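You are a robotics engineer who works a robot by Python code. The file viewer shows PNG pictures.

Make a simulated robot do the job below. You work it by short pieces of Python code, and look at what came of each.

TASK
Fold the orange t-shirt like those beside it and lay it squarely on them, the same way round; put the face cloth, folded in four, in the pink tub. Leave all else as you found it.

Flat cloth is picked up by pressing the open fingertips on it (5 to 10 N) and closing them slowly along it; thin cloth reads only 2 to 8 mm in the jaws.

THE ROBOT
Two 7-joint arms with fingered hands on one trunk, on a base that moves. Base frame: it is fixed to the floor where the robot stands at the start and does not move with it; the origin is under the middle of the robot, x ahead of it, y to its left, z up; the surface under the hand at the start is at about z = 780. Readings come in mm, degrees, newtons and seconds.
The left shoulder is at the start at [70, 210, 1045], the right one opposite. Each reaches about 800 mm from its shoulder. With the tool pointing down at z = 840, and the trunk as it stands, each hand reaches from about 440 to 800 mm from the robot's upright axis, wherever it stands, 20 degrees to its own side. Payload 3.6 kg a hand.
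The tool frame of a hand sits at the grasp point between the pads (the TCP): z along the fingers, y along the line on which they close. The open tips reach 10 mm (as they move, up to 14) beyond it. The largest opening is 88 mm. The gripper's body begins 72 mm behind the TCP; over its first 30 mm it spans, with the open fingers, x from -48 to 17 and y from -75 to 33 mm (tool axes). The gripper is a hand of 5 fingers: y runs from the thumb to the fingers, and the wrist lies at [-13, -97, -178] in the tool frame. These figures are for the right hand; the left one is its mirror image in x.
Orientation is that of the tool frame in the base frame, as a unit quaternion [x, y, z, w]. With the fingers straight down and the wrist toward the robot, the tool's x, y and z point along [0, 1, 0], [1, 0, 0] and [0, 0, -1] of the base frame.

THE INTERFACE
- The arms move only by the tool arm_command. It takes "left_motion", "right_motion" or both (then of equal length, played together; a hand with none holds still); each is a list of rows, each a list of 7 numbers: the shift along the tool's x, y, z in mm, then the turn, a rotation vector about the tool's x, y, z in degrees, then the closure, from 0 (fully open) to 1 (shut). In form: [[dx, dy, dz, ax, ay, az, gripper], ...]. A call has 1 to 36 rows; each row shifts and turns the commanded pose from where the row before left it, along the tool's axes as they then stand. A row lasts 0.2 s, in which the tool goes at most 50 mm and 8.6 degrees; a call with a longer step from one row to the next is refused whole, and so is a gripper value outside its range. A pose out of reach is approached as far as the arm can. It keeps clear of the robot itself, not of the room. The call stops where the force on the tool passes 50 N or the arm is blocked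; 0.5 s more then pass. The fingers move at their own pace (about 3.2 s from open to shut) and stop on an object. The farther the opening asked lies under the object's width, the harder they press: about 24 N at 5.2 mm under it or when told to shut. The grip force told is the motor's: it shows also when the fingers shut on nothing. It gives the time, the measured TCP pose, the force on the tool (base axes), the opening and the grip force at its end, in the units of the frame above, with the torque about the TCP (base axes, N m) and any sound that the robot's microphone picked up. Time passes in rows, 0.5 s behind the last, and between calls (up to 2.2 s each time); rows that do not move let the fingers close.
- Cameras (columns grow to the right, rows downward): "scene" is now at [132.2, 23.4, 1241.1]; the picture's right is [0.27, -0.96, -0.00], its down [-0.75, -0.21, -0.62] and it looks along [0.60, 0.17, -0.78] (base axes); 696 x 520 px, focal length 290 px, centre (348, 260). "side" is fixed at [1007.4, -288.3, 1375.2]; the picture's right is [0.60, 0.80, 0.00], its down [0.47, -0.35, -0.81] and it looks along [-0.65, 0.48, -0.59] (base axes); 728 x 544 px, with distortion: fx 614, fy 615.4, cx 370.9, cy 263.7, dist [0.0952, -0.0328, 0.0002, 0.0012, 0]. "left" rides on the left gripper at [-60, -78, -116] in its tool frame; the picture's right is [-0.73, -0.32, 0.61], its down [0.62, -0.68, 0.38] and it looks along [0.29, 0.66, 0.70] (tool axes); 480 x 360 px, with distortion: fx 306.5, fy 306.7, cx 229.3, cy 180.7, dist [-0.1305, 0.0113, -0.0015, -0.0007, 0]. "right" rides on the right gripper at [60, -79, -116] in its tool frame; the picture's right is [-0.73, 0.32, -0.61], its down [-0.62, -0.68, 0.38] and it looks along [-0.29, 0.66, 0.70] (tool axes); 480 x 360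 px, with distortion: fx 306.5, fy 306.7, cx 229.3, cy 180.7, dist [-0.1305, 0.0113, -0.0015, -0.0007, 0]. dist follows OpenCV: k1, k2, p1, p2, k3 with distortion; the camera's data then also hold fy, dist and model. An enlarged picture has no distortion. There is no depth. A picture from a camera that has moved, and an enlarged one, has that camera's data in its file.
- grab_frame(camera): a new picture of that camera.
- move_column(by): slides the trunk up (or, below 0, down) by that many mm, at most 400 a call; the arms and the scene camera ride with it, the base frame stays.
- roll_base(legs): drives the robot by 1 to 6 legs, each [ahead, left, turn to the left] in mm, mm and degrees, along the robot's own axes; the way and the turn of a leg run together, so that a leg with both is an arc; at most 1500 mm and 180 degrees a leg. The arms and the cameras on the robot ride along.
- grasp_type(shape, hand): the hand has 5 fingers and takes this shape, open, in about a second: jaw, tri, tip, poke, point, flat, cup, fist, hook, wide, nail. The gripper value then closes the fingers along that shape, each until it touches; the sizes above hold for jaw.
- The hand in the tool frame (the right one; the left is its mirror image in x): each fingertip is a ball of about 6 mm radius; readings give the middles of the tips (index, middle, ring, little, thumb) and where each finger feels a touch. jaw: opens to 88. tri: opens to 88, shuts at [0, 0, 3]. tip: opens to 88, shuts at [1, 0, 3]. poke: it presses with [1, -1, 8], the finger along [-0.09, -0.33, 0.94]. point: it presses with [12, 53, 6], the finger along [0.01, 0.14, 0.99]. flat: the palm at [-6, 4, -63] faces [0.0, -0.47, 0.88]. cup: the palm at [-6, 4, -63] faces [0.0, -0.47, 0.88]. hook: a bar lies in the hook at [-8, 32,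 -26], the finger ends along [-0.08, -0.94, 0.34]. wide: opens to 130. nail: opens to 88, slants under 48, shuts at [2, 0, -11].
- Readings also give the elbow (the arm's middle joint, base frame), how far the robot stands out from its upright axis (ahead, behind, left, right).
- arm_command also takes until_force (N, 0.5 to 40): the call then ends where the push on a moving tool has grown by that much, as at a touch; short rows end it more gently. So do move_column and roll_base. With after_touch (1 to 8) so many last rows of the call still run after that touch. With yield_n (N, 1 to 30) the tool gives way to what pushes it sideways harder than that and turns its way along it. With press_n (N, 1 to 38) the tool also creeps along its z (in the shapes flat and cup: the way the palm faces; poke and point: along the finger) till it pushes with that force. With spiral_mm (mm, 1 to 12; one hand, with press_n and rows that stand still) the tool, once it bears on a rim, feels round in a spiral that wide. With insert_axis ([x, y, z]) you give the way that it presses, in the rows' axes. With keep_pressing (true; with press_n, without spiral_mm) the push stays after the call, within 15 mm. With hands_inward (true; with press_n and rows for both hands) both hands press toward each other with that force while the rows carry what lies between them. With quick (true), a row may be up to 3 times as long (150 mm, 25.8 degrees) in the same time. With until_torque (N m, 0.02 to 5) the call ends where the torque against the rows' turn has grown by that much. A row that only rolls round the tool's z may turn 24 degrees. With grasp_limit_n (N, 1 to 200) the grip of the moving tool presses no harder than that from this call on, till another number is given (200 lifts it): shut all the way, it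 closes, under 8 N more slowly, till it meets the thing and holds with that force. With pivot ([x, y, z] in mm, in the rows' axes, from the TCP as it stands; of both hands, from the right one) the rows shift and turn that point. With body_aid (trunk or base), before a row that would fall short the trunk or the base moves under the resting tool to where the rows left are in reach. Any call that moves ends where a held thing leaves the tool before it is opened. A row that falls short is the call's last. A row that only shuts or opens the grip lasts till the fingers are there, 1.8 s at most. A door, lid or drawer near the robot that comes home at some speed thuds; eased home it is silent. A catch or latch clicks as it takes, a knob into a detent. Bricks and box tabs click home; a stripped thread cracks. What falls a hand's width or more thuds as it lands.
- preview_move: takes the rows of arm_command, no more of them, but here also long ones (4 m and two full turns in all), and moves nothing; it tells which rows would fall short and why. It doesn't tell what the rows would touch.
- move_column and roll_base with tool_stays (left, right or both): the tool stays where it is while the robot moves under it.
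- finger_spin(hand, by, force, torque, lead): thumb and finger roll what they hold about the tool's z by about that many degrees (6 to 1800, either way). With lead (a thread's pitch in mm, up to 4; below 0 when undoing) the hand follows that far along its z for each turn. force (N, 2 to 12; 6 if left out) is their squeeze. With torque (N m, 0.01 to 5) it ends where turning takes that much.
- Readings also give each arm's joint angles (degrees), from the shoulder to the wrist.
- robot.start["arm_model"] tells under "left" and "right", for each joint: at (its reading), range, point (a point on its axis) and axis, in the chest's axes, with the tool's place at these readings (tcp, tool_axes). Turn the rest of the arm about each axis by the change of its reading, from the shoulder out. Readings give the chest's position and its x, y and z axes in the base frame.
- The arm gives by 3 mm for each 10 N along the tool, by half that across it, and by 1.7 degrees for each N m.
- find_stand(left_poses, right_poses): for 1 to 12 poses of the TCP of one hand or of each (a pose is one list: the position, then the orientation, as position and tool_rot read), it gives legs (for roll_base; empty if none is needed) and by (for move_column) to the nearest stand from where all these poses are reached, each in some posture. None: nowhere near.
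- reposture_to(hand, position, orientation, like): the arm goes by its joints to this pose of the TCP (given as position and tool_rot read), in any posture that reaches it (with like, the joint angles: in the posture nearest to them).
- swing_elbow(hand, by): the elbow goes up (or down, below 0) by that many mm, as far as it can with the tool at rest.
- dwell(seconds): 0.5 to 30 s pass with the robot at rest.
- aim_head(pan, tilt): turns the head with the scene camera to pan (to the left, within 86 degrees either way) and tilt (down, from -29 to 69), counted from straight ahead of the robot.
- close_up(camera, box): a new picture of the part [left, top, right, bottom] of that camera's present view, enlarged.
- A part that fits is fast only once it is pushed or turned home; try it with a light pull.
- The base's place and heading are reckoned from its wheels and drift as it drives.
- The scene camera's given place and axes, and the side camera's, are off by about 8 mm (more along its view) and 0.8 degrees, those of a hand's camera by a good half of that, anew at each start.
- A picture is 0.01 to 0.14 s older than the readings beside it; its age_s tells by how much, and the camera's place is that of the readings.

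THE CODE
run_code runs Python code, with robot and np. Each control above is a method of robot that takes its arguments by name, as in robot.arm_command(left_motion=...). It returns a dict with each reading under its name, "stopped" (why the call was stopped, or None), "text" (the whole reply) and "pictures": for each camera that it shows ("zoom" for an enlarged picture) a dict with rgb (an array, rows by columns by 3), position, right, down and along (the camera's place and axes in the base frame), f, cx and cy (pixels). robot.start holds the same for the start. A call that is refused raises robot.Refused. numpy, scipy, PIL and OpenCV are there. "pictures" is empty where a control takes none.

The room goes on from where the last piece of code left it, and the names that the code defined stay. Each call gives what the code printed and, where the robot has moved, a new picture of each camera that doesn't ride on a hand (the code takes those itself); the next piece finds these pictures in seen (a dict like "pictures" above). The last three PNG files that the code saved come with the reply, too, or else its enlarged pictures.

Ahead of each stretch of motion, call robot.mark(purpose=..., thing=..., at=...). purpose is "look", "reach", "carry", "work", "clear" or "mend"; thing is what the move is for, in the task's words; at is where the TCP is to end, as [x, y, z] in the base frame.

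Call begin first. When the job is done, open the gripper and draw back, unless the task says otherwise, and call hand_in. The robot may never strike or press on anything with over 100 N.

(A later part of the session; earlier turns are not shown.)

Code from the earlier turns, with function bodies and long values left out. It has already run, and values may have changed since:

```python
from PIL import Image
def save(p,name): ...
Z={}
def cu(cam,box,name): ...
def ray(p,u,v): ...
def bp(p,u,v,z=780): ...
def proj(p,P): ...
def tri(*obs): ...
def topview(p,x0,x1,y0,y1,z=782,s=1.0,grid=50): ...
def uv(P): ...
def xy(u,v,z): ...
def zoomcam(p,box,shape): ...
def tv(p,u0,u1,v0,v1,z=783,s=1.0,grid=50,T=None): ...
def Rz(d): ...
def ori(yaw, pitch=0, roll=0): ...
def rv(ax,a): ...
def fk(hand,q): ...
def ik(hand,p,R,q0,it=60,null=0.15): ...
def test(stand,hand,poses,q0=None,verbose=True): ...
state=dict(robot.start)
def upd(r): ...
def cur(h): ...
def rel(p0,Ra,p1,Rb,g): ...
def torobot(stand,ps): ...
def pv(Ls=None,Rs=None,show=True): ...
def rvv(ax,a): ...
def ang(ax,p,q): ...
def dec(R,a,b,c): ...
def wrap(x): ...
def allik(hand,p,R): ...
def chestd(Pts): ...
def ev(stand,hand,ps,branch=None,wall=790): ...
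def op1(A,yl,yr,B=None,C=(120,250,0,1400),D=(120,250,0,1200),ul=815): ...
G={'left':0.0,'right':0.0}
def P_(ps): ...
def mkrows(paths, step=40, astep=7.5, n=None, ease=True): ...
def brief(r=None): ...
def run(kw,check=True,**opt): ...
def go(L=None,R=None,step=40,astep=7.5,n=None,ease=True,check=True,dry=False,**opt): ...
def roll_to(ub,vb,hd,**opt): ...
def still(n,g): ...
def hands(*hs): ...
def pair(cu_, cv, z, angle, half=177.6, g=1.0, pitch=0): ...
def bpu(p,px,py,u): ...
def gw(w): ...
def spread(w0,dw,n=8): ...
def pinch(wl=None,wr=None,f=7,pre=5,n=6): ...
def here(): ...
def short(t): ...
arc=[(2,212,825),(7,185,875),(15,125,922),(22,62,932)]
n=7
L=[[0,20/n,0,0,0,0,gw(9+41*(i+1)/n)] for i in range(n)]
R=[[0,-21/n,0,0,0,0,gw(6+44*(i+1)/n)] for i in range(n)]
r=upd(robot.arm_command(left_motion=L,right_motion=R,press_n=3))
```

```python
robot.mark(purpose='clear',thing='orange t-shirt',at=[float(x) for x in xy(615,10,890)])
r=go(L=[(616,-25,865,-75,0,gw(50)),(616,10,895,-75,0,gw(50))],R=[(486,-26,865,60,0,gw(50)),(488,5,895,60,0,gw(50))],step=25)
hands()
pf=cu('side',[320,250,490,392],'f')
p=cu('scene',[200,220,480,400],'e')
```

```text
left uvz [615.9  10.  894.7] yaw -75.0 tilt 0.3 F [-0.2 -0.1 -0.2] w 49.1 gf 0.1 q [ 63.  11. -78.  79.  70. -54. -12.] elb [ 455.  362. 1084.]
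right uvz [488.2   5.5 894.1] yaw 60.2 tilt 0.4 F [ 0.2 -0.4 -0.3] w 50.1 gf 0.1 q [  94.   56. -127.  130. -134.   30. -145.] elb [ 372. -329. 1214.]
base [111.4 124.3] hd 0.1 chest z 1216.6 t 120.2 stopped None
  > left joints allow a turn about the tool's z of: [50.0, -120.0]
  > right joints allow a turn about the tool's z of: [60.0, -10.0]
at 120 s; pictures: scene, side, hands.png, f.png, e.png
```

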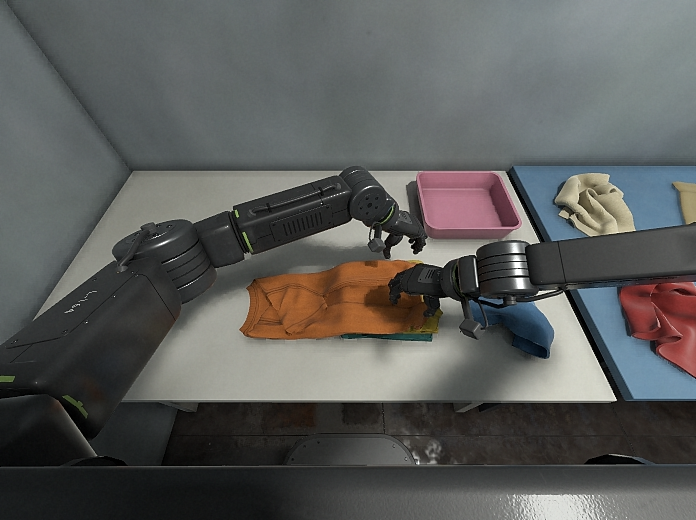

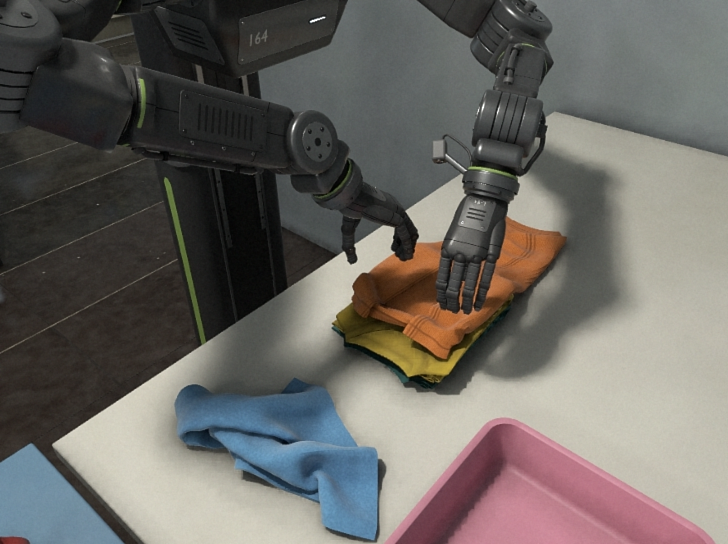

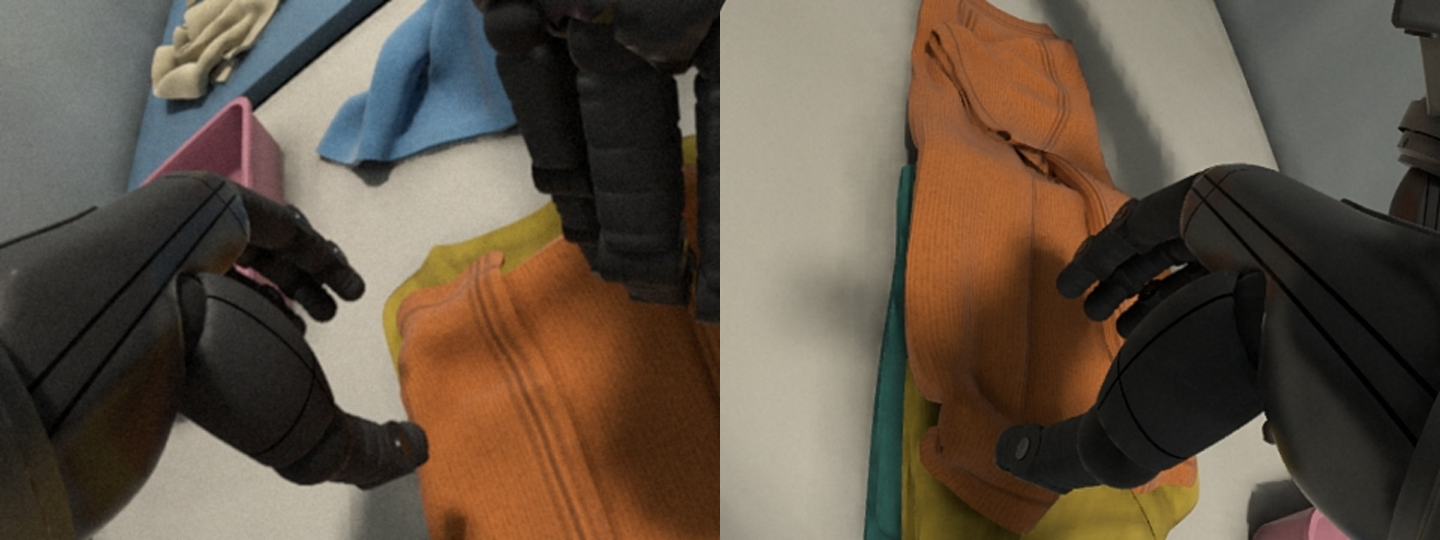

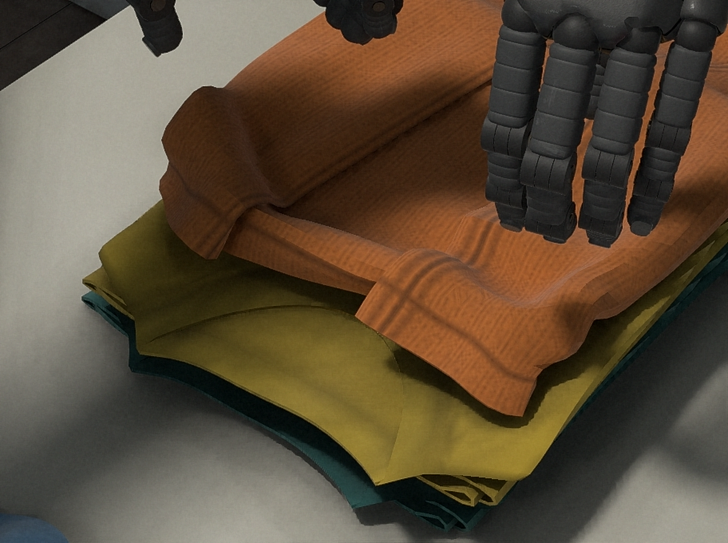

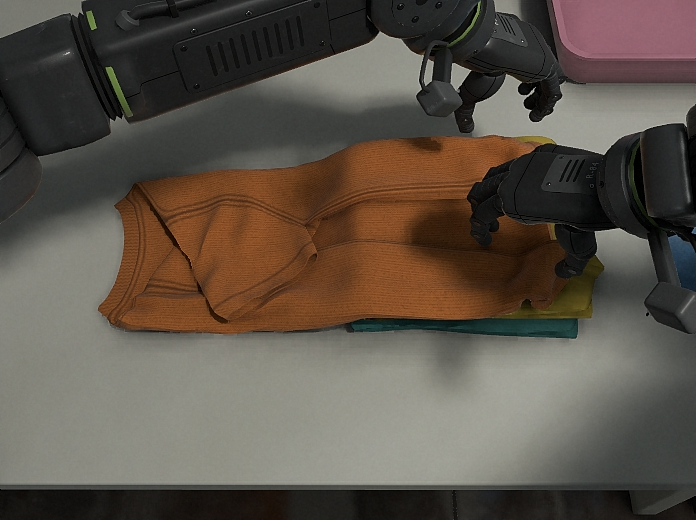

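```python
p=cu('scene',[225,250,385,370],'e')
Image.fromarray(np.hstack([tv(p,420,680,120,420,z=788,s=2.3,grid=20),tv(cu('scene',[310,240,470,360],'e2'),420,680,-100,200,z=832,s=2.3,grid=20)])).save('g.png')
cu('side',[480,195,600,285],'f')
```

```text
at 120 s; pictures: e2.png, g.png, f.png
```

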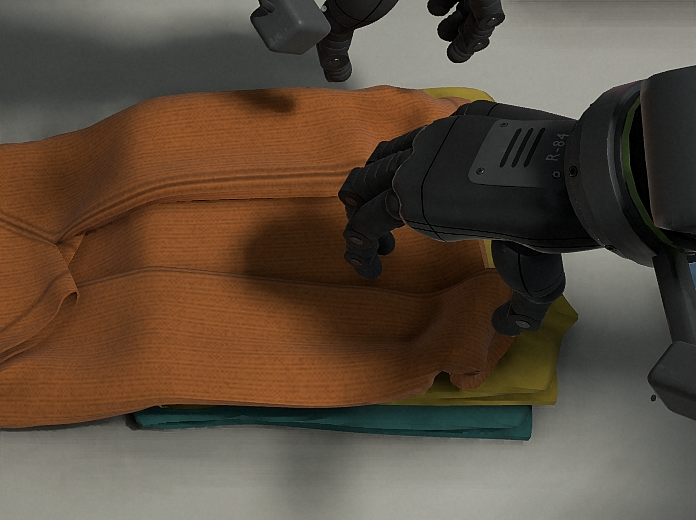

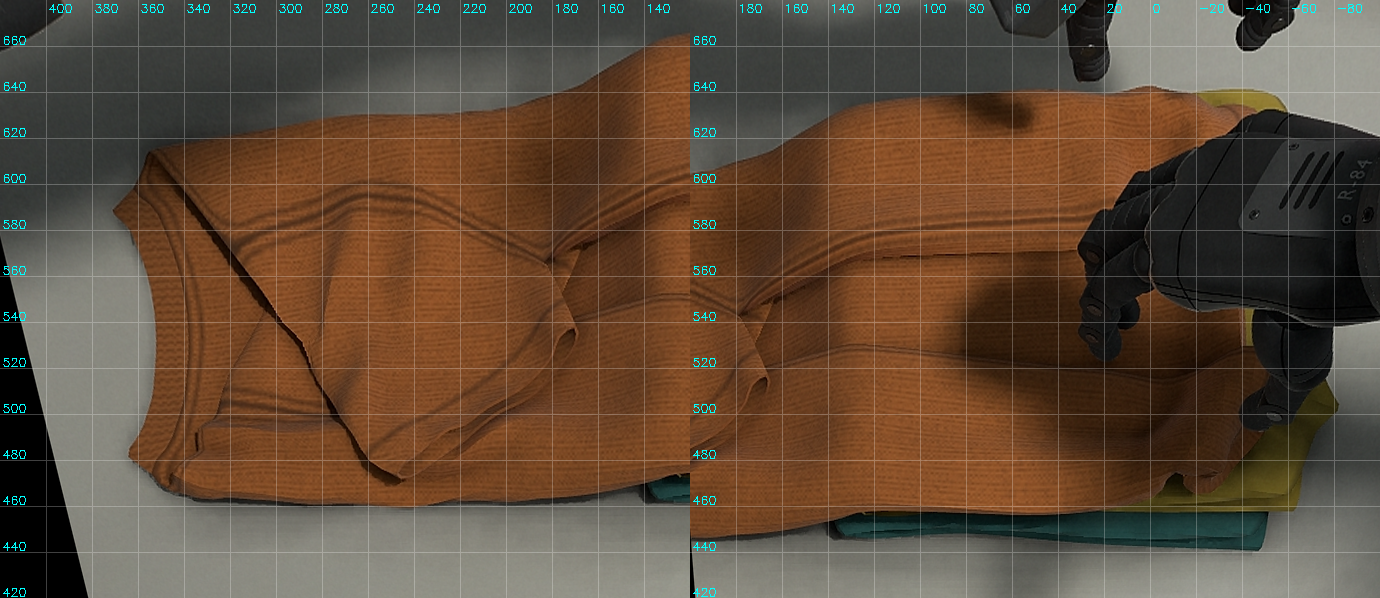

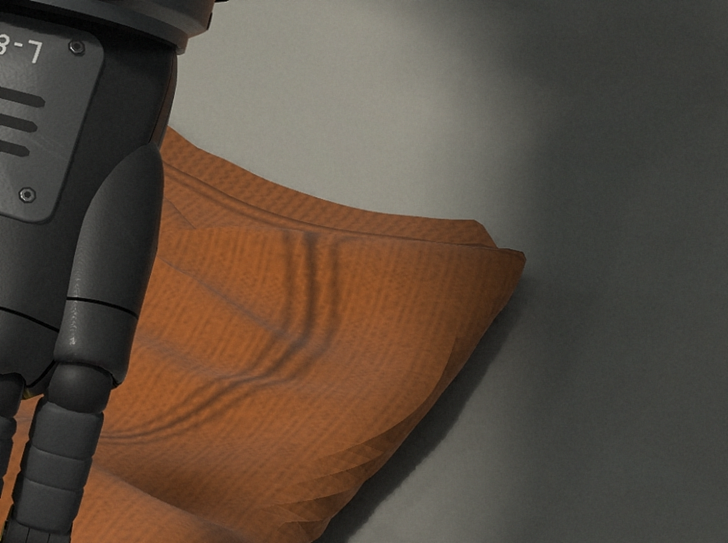

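```python
H=here()
def op4(yl0,yl1,yr0,yr1,pl,pr):
    arc=[(0,328,850,0),(0,328,791,0),(0,305,791,0),(3,268,905,0.15),(7,130,992,0.5),(11,8,915,0.85),(13,-20,862,1),(13,-75,865,1)]
    L=[(594+d,v,z,yl0+(yl1-yl0)*s,pl*s) for d,v,z,s in arc]; R=[(481+d,v-6,z,yr0+(yr1-yr0)*s,pr*s) for d,v,z,s in arc]
    L[-1]=L[-1][:4]+(0,); R[-1]=R[-1][:3]+(55,0)
    return [(H,x) for x in L],[(H,x) for x in R]
for a_ in [(-85,-85,88,88,-20,20),(-85,-85,88,75,-20,20),(-85,-85,88,65,-20,20),(-85,-80,88,65,-10,20),(-85,-80,88,70,-20,10),(-85,-80,88,70,-20,30),(-85,-80,80,62,-20,20)]:
    print(a_,short(pv(*op4(*a_),show=False)))
```

```text
(-85, -85, 88, 88, -20, 20) right hand would fall short: row 6, 7, 8 (row 6: joint 3, 5 at its end (1 is at the shoulder) short by 78.0 mm and 3.0 degrees
(-85, -85, 88, 75, -20, 20) right hand would fall short: row 6, 8 (row 6: joint 3, 5 at its end (1 is at the shoulder) short by 13.0 mm and 0.0 degrees
(-85, -85, 88, 65, -20, 20) every row is in reach
(-85, -80, 88, 65, -10, 20) every row is in reach
(-85, -80, 88, 70, -20, 10) every row is in reach
(-85, -80, 88, 70, -20, 30) every row is in reach
(-85, -80, 80, 62, -20, 20) every row is in reach
at 120 s; pictures: scene, side
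```

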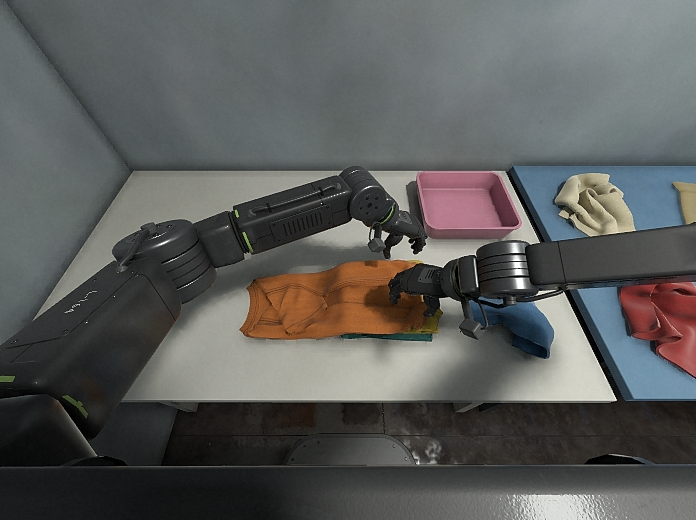

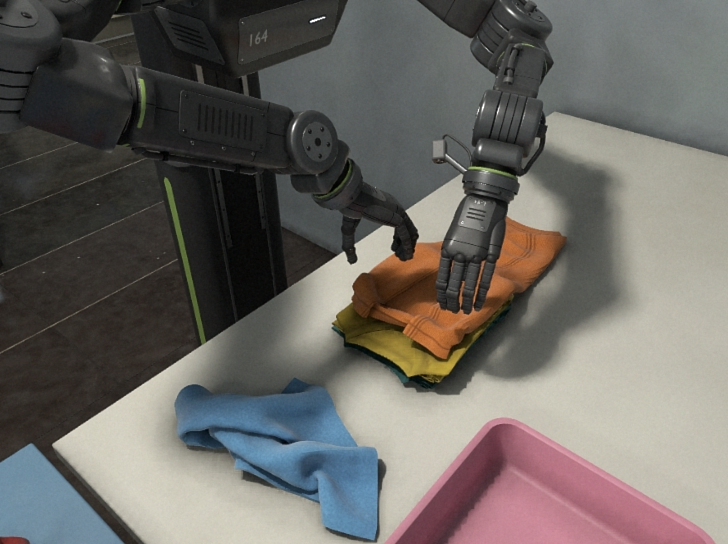

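```python
robot.mark(purpose='reach',thing='orange t-shirt',at=[float(x) for x in xy(594,328,794)])
r=go(L=[(602,230,900,-82,0,gw(44)),(594,328,828,-85,0,gw(44))],R=[(484,225,900,78,0,gw(44)),(481,322,828,85,0,gw(44))],step=32)
hands()
Image.fromarray(np.hstack([tv(Z['hleft'],430,670,200,440,z=788,s=2.5,grid=20),tv(Z['hright'],430,670,200,440,z=788,s=2.5,grid=20)])).save('t.png')
```

```text
left uvz [593.7 328.5 826.5] yaw -84.9 tilt 0.3 F [0.1 0.3 0.1] w 43.8 gf 0.1 q [ 50.  52. -70.  86. 101. -56. -66.] elb [ 345.  556. 1086.]
right uvz [481.3 323.1 828.6] yaw 85.0 tilt 0.2 F [-0.1  0.   0. ] w 43.9 gf 0.1 q [  78.   -4. -116.   84. -113.   28. -162.] elb [ 473.  -38. 1138.]
base [111.4 124.3] hd 0.1 chest z 1215.6 t 124.1 stopped None
  > left joints allow a turn about the tool's z of: [100.0, -70.0]
  > right joints allow a turn about the tool's z of: [80.0, 0.0]
at 124 s; pictures: scene, side, hands.png, t.png
```

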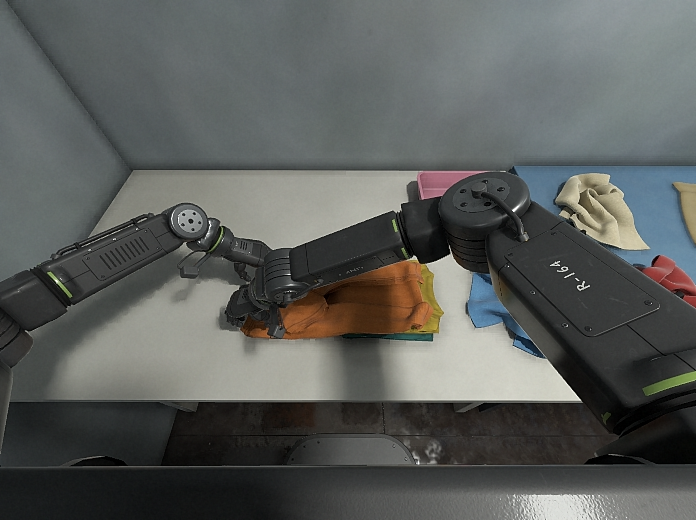

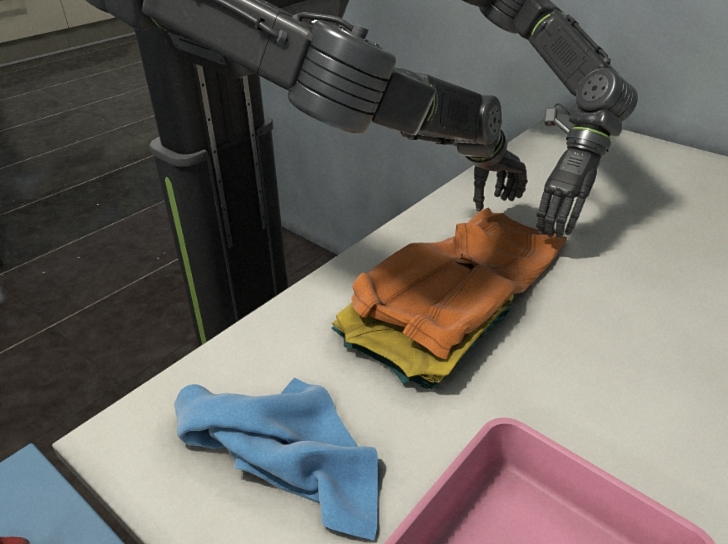

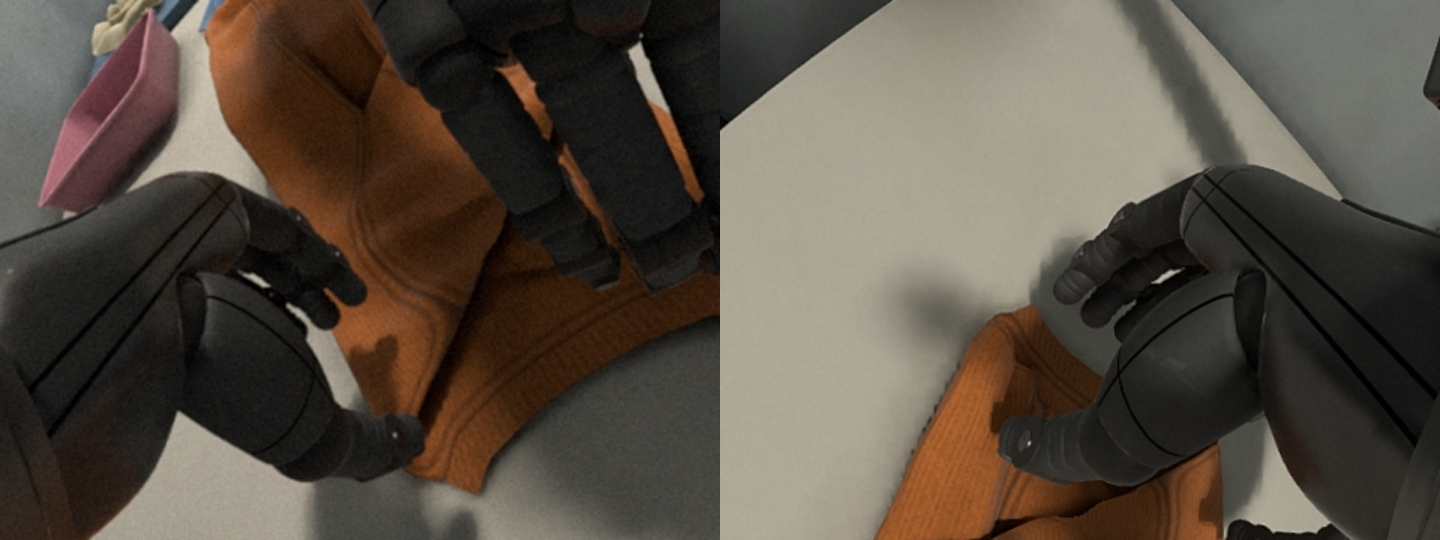

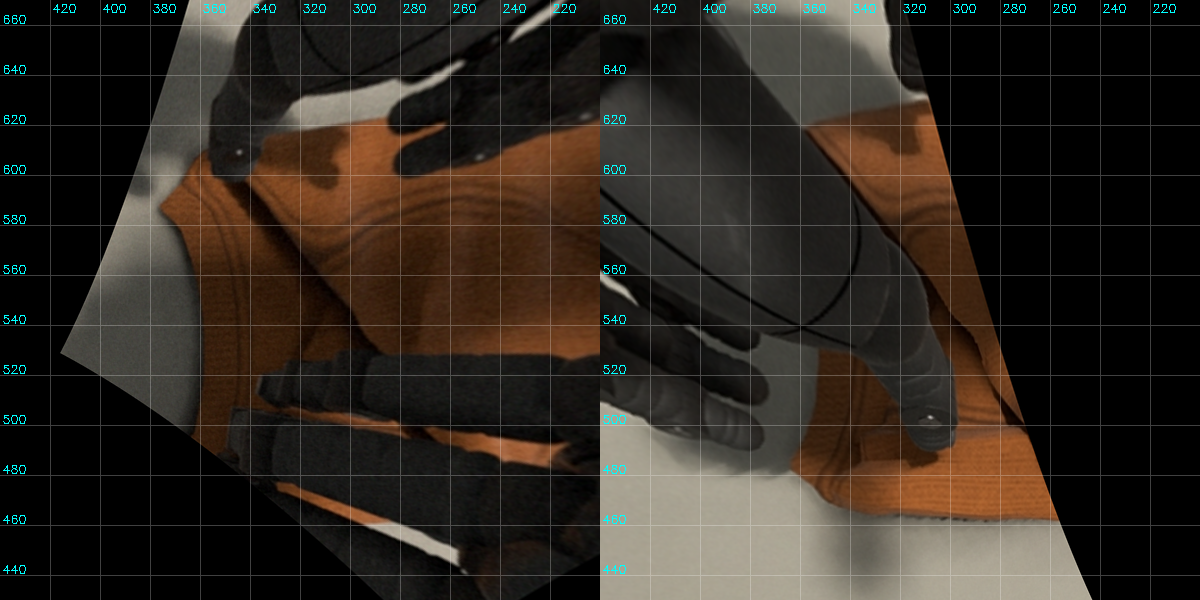

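```python
def pinch2(spec,f=8,pre=5,wend=8,dwr=4.0):
    # spec: hand -> (opening, side that stays: +1 fingers, -1 thumb, 0 middle)
    kw={h+'_motion':still(pre,gw(w)) for h,(w,s_) in spec.items()}
    r=upd(robot.arm_command(press_n=f,**kw))
    for k_ in range(2):
        if min(state[h+'_contact_force'][2] for h in spec)<f*0.65:
            r=upd(robot.arm_command(press_n=f,**{k:v[:4] for k,v in kw.items()}))
    print('touch',[(h,state[h+'_position'][2],state[h+'_contact_force'],state[h+'_grip_width']) for h in spec])
    n=int(np.ceil(max(w-wend for w,s_ in spec.values())/dwr))
    for h,(w,s_) in spec.items():
        kw[h+'_motion']=[[0,s_*(w-wend)/2/n+1e-3,0,0,0,0,gw(w-(w-wend)*(i+1)/n)] for i in range(n)]+still(2,1.0); G[h]=1.0
    r=upd(robot.arm_command(press_n=f,**kw)); brief(r); return r
robot.mark(purpose='work',thing='orange t-shirt',at=[float(x) for x in xy(595,310,792)])
r=go(L=[(594,329,796,-85,0,gw(44))],R=[(481,322,796,85,0,gw(44))],step=12)
pinch2({'left':(44,1),'right':(44,-1)})
hands()
cu('side',[450,170,610,290],'f')
```

```text
left uvz [594.2 328.2 795.9] yaw -85.3 tilt 0.2 F [0.5 0.1 1.2] w 43.8 gf 0.0 q [ 47.  49. -70.  81. 101. -55. -70.] elb [ 348.  546. 1073.]
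right uvz [481.2 322.2 796.3] yaw 85.0 tilt 0.5 F [-0.3 -0.1  0. ] w 43.9 gf 0.1 q [  68.   -3. -112.   80. -117.   30. -169.] elb [ 459.  -43. 1095.]
base [111.4 124.3] hd 0.1 chest z 1216.9 t 125.5 stopped None
  > left joints allow a turn about the tool's z of: [110.0, -70.0]
  > right joints allow a turn about the tool's z of: [80.0, 0.0]
touch [('left', 792.9, [0.7, 0.3, 5.2], 44.1), ('right', 792.5, [0.4, -0.2, 7.2], 44.1)]
left uvz [595.  310.3 791.7] yaw -85.4 tilt 0.3 F [-1.7  1.8  9.2] w 8.5 gf 24.2 q [ 47.  46. -71.  81. 100. -54. -69.] elb [ 355.  536. 1067.]
right uvz [478.8 304.8 790.5] yaw 85.0 tilt 0.8 F [-1.3  0.6  9.5] w 9.8 gf 23.7 q [  68.   -0. -112.   82. -119.   29. -168.] elb [ 459.  -60. 1092.]
base [111.4 124.3] hd 0.1 chest z 1216.9 t 129.6 stopped None
  > left_mean force: [-1.09, 2.35, 8.67]
  > right_mean force: [0.48, 1.57, 8.71]
  > left joints allow a turn about the tool's z of: [90.0, -70.0]
  > right joints allow a turn about the tool's z of: [90.0, 0.0]
at 130 s; pictures: scene, side, hands.png, f.png
```

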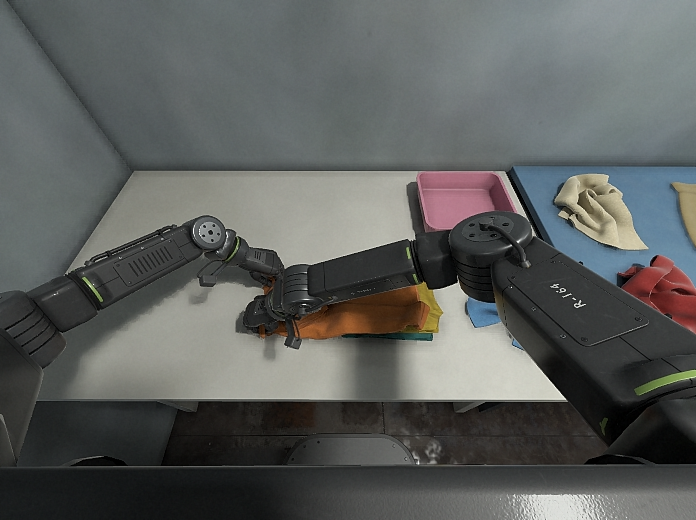

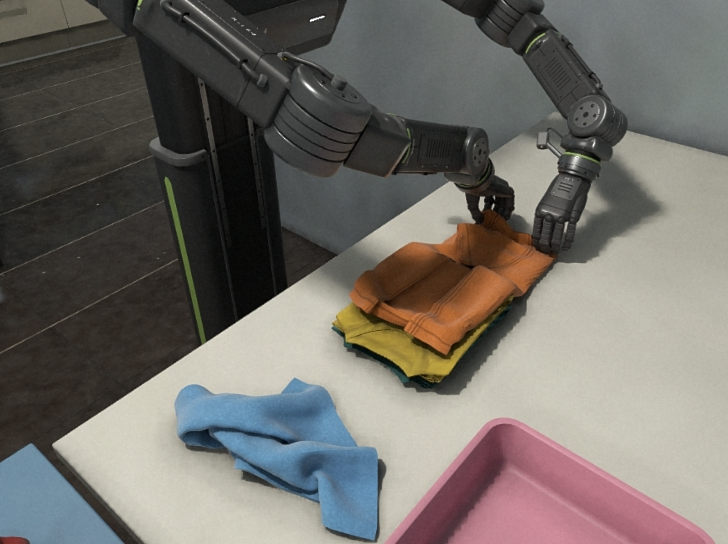

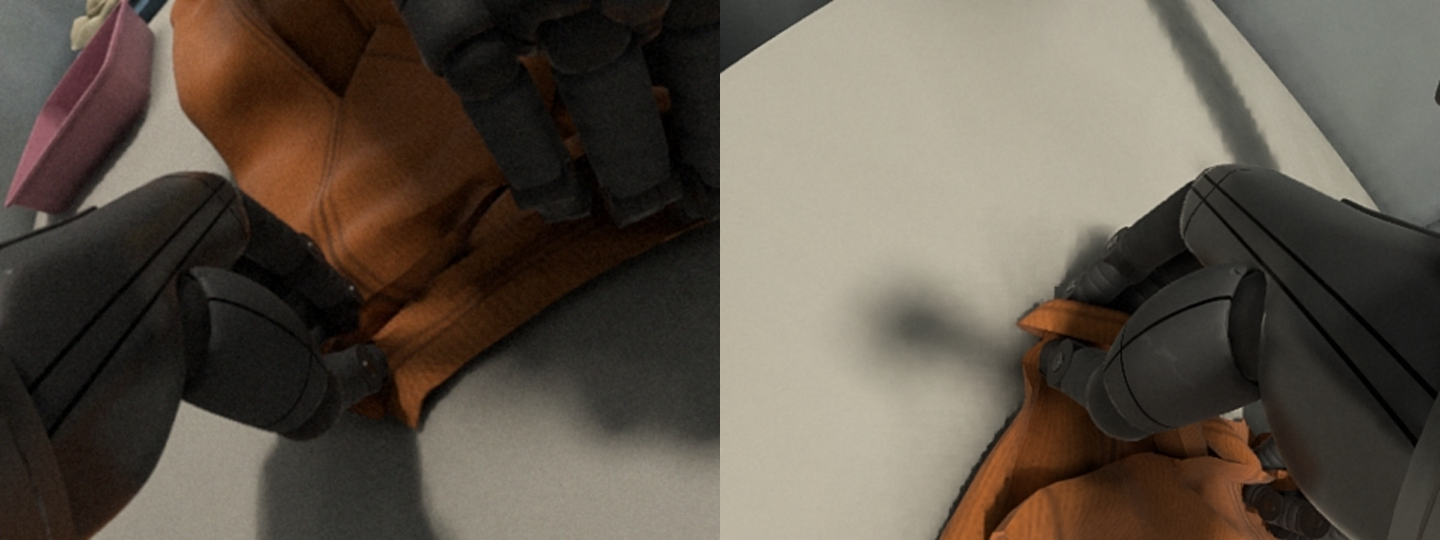

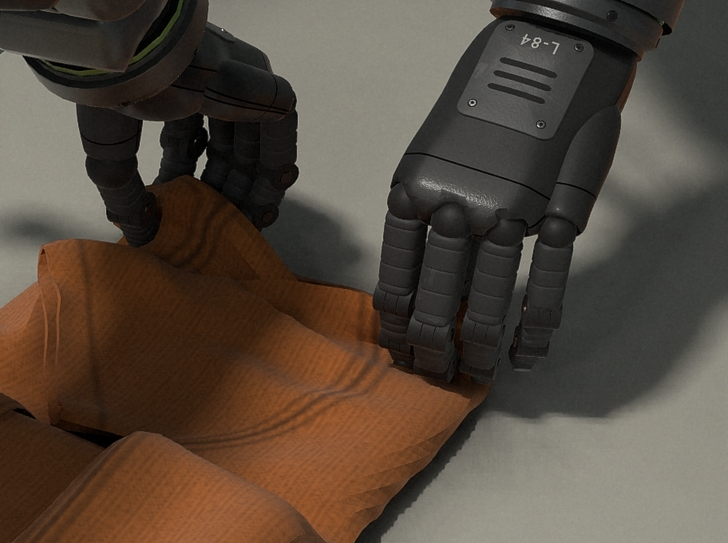

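```python
robot.mark(purpose='work',thing='orange t-shirt',at=[float(x) for x in xy(608,-20,862)])
def arc4(pts): return ([(595+d,v,z,-85,-22*s,1) for d,v,z,s in pts],[(479+d,v-5,z,85-15*s,24*s,1) for d,v,z,s in pts])
L,R=arc4([(0,302,835,0.03),(2,268,905,0.15),(5,205,965,0.33),(8,130,988,0.52),(10,75,970,0.68)])
r=go(L=L,R=R,step=22,astep=5)
hands()
cu('side',[330,130,610,390],'f')
p=cu('scene',[240,200,480,380],'e')
```

```text
left uvz [606.5  74.2 965.3] yaw -84.8 tilt 15.0 F [0.3 0.1 0.2] w 3.8 gf 24.5 q [ 80.  15. -86.  84.  86. -70. -17.] elb [ 478.  384. 1165.]
right uvz [490.8  68.2 968.6] yaw 74.7 tilt 15.8 F [-0.8  0.6  0.6] w 6.4 gf 24.0 q [  98.   55. -122.  131. -110.   16. -172.] elb [ 374. -325. 1229.]
base [111.4 124.3] hd 0.1 chest z 1216.4 t 135.0 stopped None
  > left joints allow a turn about the tool's z of: [40.0, -100.0]
  > right joints allow a turn about the tool's z of: [60.0, 0.0]
at 135 s; pictures: scene, side, hands.png, f.png, e.png
```

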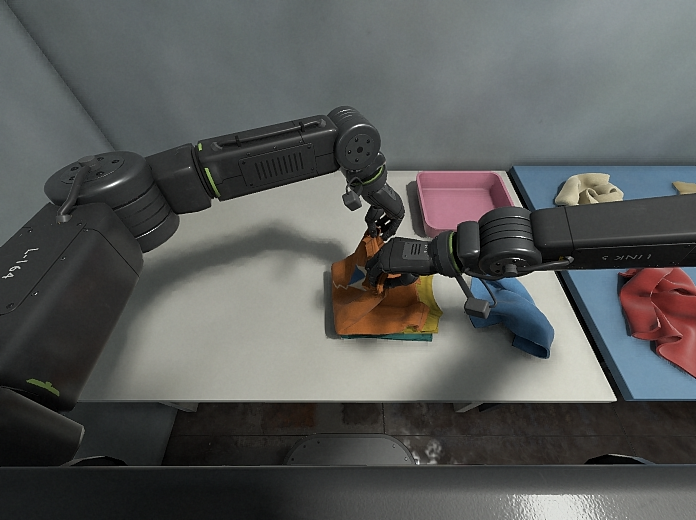

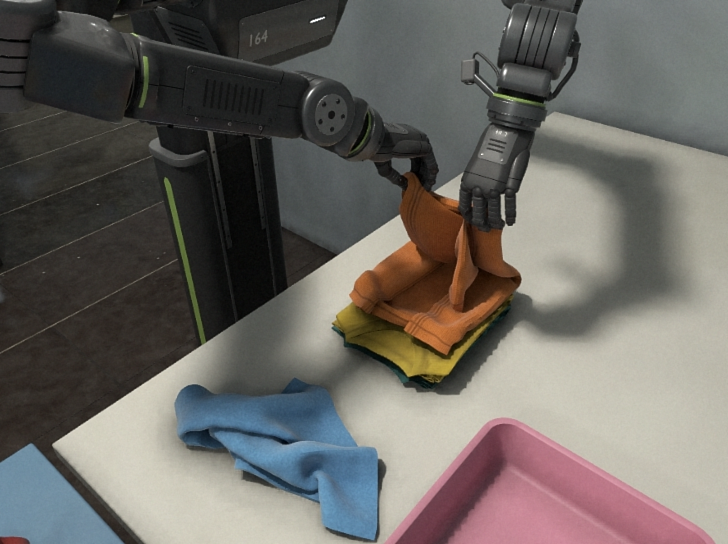

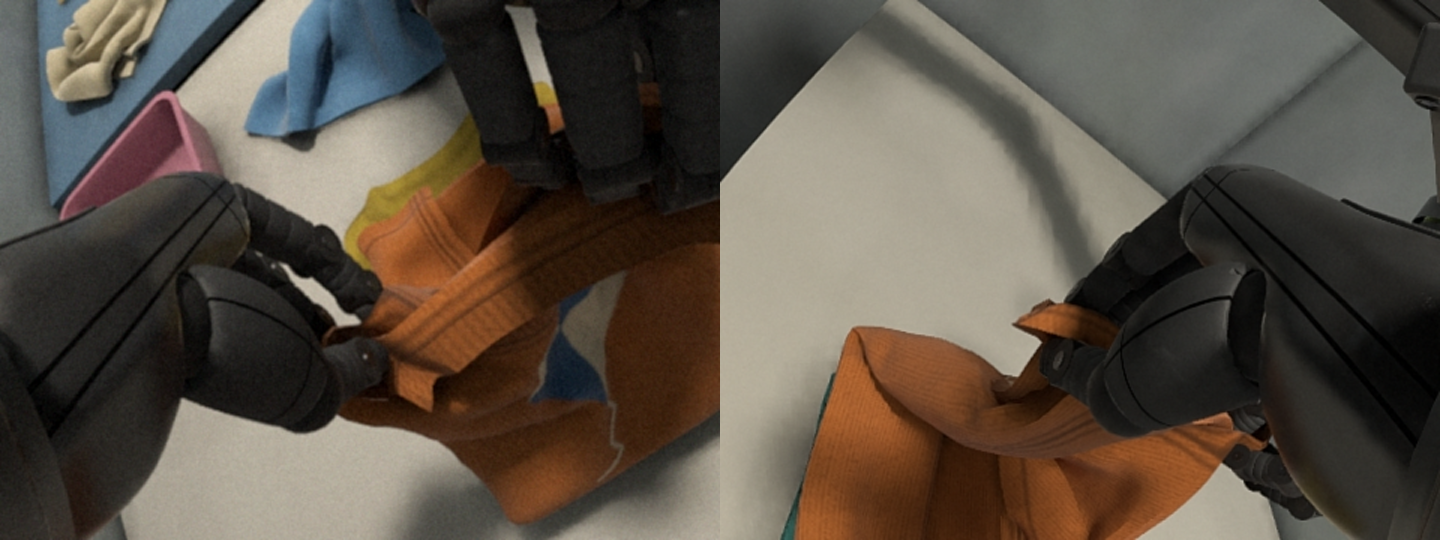

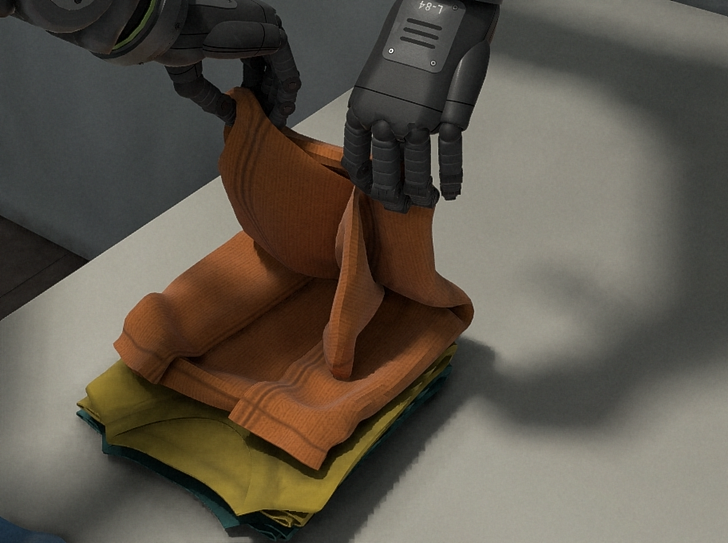

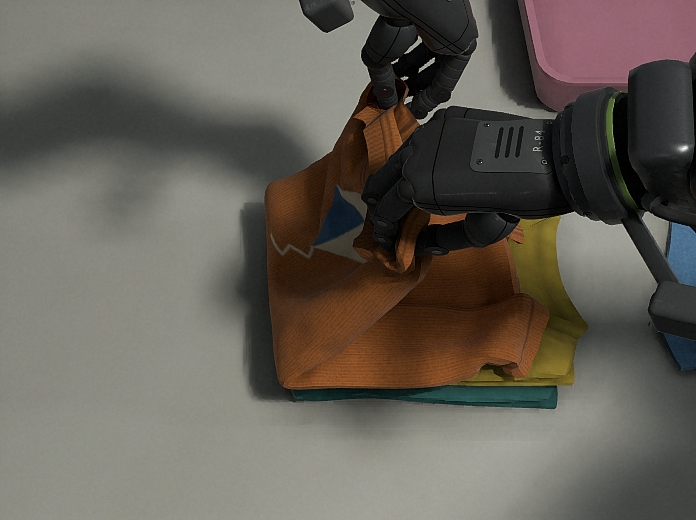

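```python
pf=cu('side',[395,165,555,325],'f')
pr=cu('right',[60,200,380,360],'e')
print(pr['rgb'].shape,pf['rgb'].shape)
q=cu('scene',[325,215,455,335],'g')
```

```text
(358, 480, 3) (543, 728, 3)
at 135 s; pictures: f.png, e.png, g.png
```

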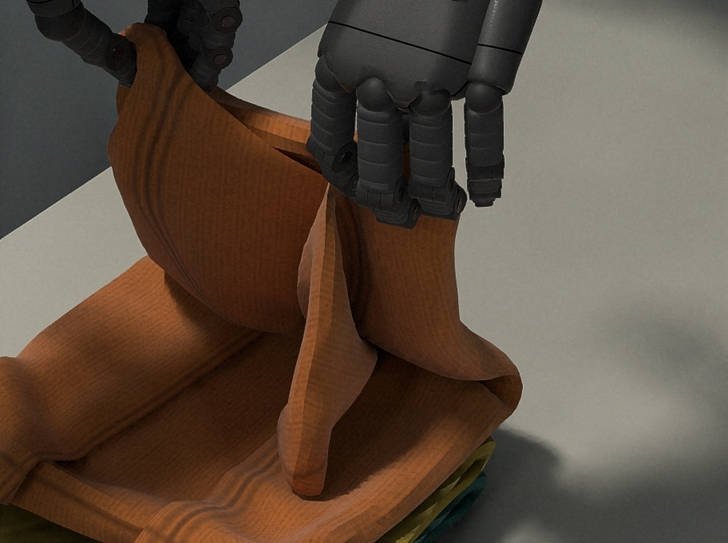

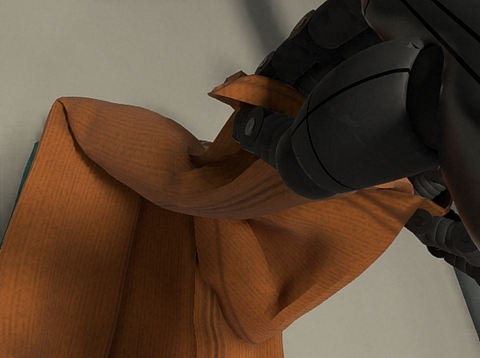

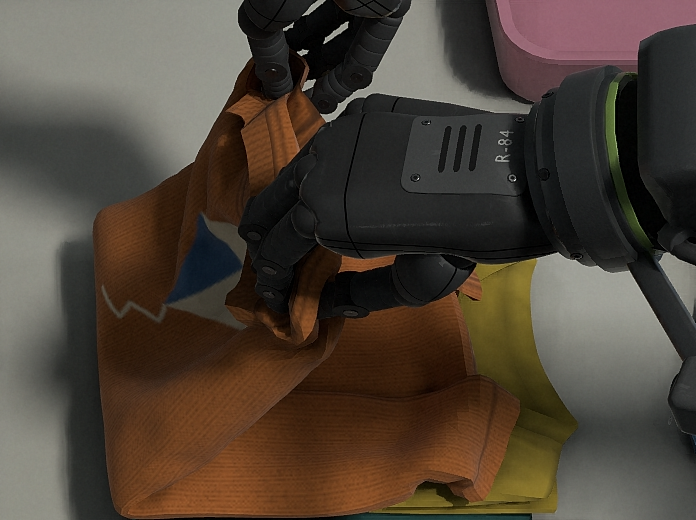

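```python
for n,o in dict(tip=((pf,305,492),(pr,255,342)),top=((pf,330,187),(pr,418,205)),low=((pf,376,352),(pr,198,262))).items():
    X,res=tri(*o); print(n,uv(X),res)
for z in (830,845,860): print(z,uv(bp(pf,305,492,z)),uv(bp(pr,255,342,z)))
print('fold',uv(bp(q,95,230,838)),uv(bp(q,113,500,838)),uv(bp(pr,57,100,838)))
```

```text
tip [602.4  33.6 846.8] [0.3 0.3]
top [586.8  59.3 972.3] [4.3 4.3]
low [576.9  89.9 851. ] [24.7 24.7]
830 [592.6  51.5 830. ] [617.7  37.5 830. ]
845 [601.4  35.9 845. ] [603.8  33.7 845. ]
860 [610.2  20.3 860. ] [589.8  30.  860. ]
fold [613.9 160.4 838. ] [461.7 146.8 838. ] [456.3 142.8 838. ]
at 135 s; pictures: none, as the robot has not moved
```

```python
robot.mark(purpose='mend',thing='orange t-shirt',at=[float(x) for x in xy(595,272,868)])
pts=[(5,130,990,0.52),(2,205,970,0.4),(0,262,915,0.35),(0,274,870,0.35)]
L,R=arc4(pts)
# far hand a little higher on the way, so that the sleeve falls toward the near side
L=[(l[0],l[1]-dv,l[2]+dz)+l[3:] for l,dv,dz in zip(L,(4,10,12,0),(0,6,12,0))]
r=go(L=L,R=R,step=24,astep=5)
hands()
cu('side',[380,130,620,340],'f')
p=cu('scene',[230,210,450,375],'e')
```

```text
left uvz [594.4 275.2 870.4] yaw -84.7 tilt 7.9 F [ 0.4 -0.3  0.2] w 3.8 gf 24.0 q [ 66.  48. -84.  95.  93. -57. -44.] elb [ 387.  541. 1125.]
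right uvz [479.4 271.2 870.5] yaw 79.8 tilt 8.3 F [-0.2 -0.1  0.2] w 6.4 gf 23.7 q [  76.   13. -109.  104. -134.   31. -147.] elb [ 472. -128. 1131.]
base [111.4 124.3] hd 0.1 chest z 1215.7 t 139.1 stopped None
  > left joints allow a turn about the tool's z of: [80.0, -70.0]
  > right joints allow a turn about the tool's z of: [60.0, -10.0]
at 139 s; pictures: scene, side, hands.png, f.png, e.png
```

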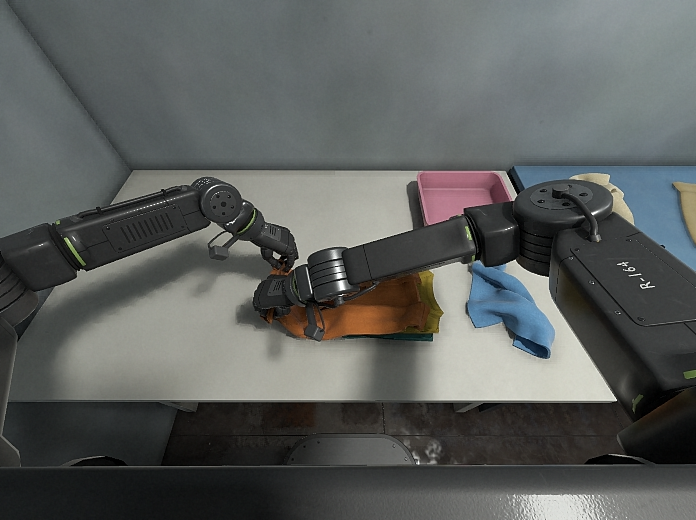

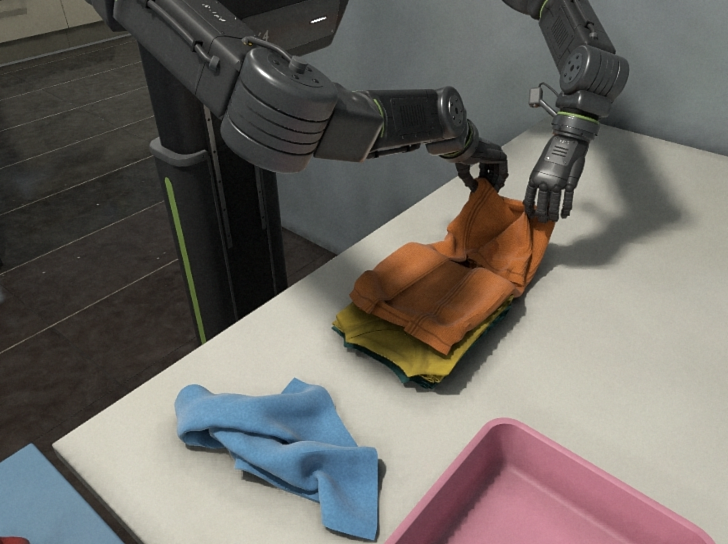

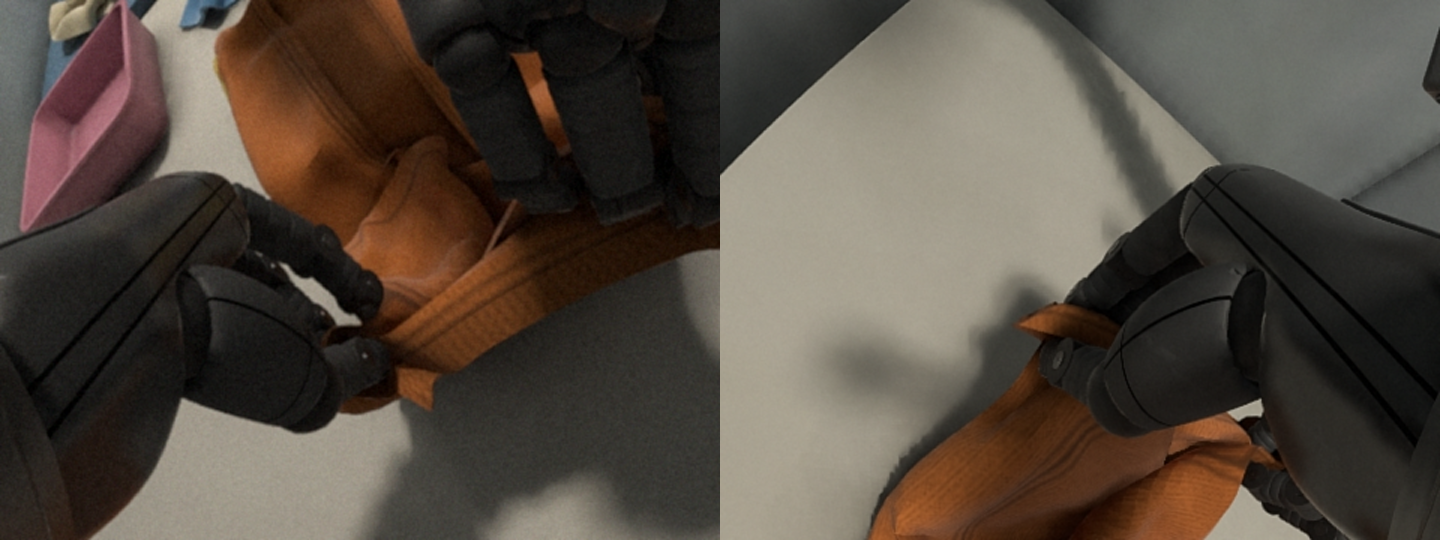

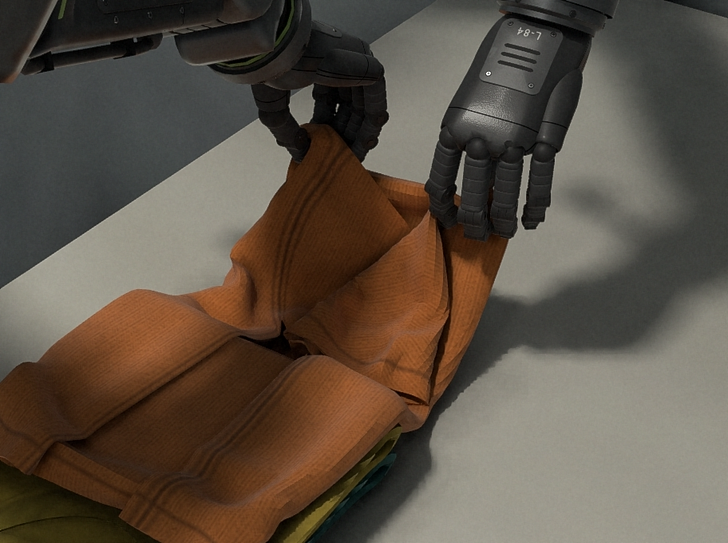

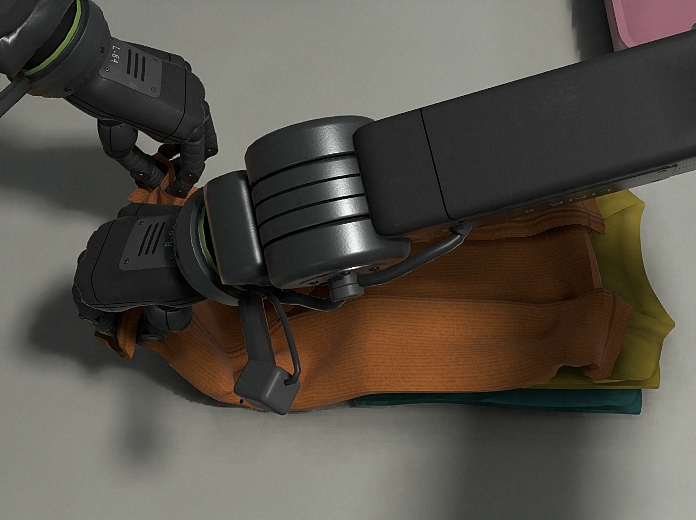

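```python
pf=cu('side',[450,190,570,310],'f')
pl=cu('left',[130,20,400,240],'e')
hl=Z['hleft']
```

```text
at 139 s; pictures: f.png, e.png
```

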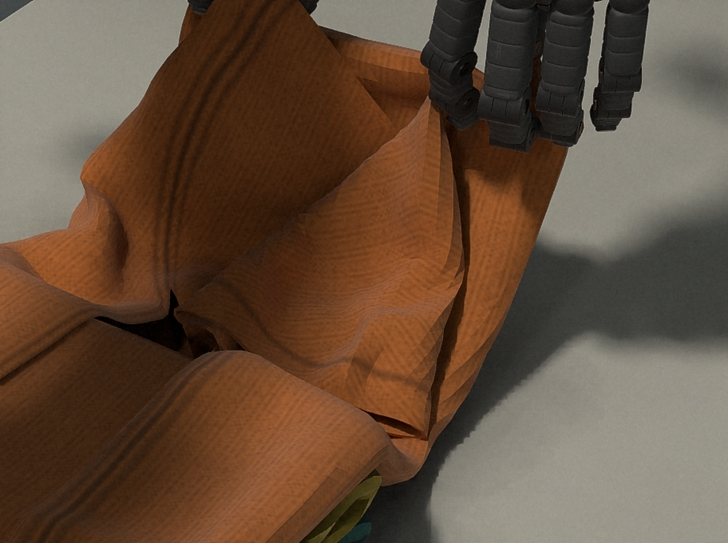

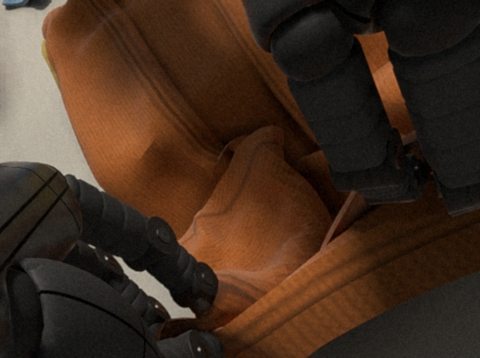

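```python
robot.mark(purpose='work',thing='orange t-shirt',at=[float(x) for x in xy(608,-20,862)])
L,R=arc4([(-2,235,880,0.5),(-4,170,890,0.7),(-3,110,896,0.85),(3,50,893,0.95)])
r=go(L=L,R=R,step=18,astep=4)
hands()
cu('side',[330,170,590,390],'f')
p=cu('scene',[270,215,480,372],'e')
```

```text
left uvz [597.3  49.2 893.2] yaw -85.1 tilt 20.7 F [0.6 0.  0. ] w 3.8 gf 24.1 q [ 75.   6. -91.  75.  80. -68. -17.] elb [ 475.  339. 1135.]
right uvz [481.3  45.5 891.9] yaw 70.7 tilt 22.9 F [-1.1  1.   1.2] w 6.2 gf 23.5 q [  75.   61. -116.  125. -148.    5. -152.] elb [ 340. -345. 1160.]
base [111.4 124.3] hd 0.1 chest z 1216.2 t 143.5 stopped None
  > left joints allow a turn about the tool's z of: [40.0, -100.0]
  > right joints allow a turn about the tool's z of: [50.0, -40.0]
at 144 s; pictures: scene, side, hands.png, f.png, e.png
```

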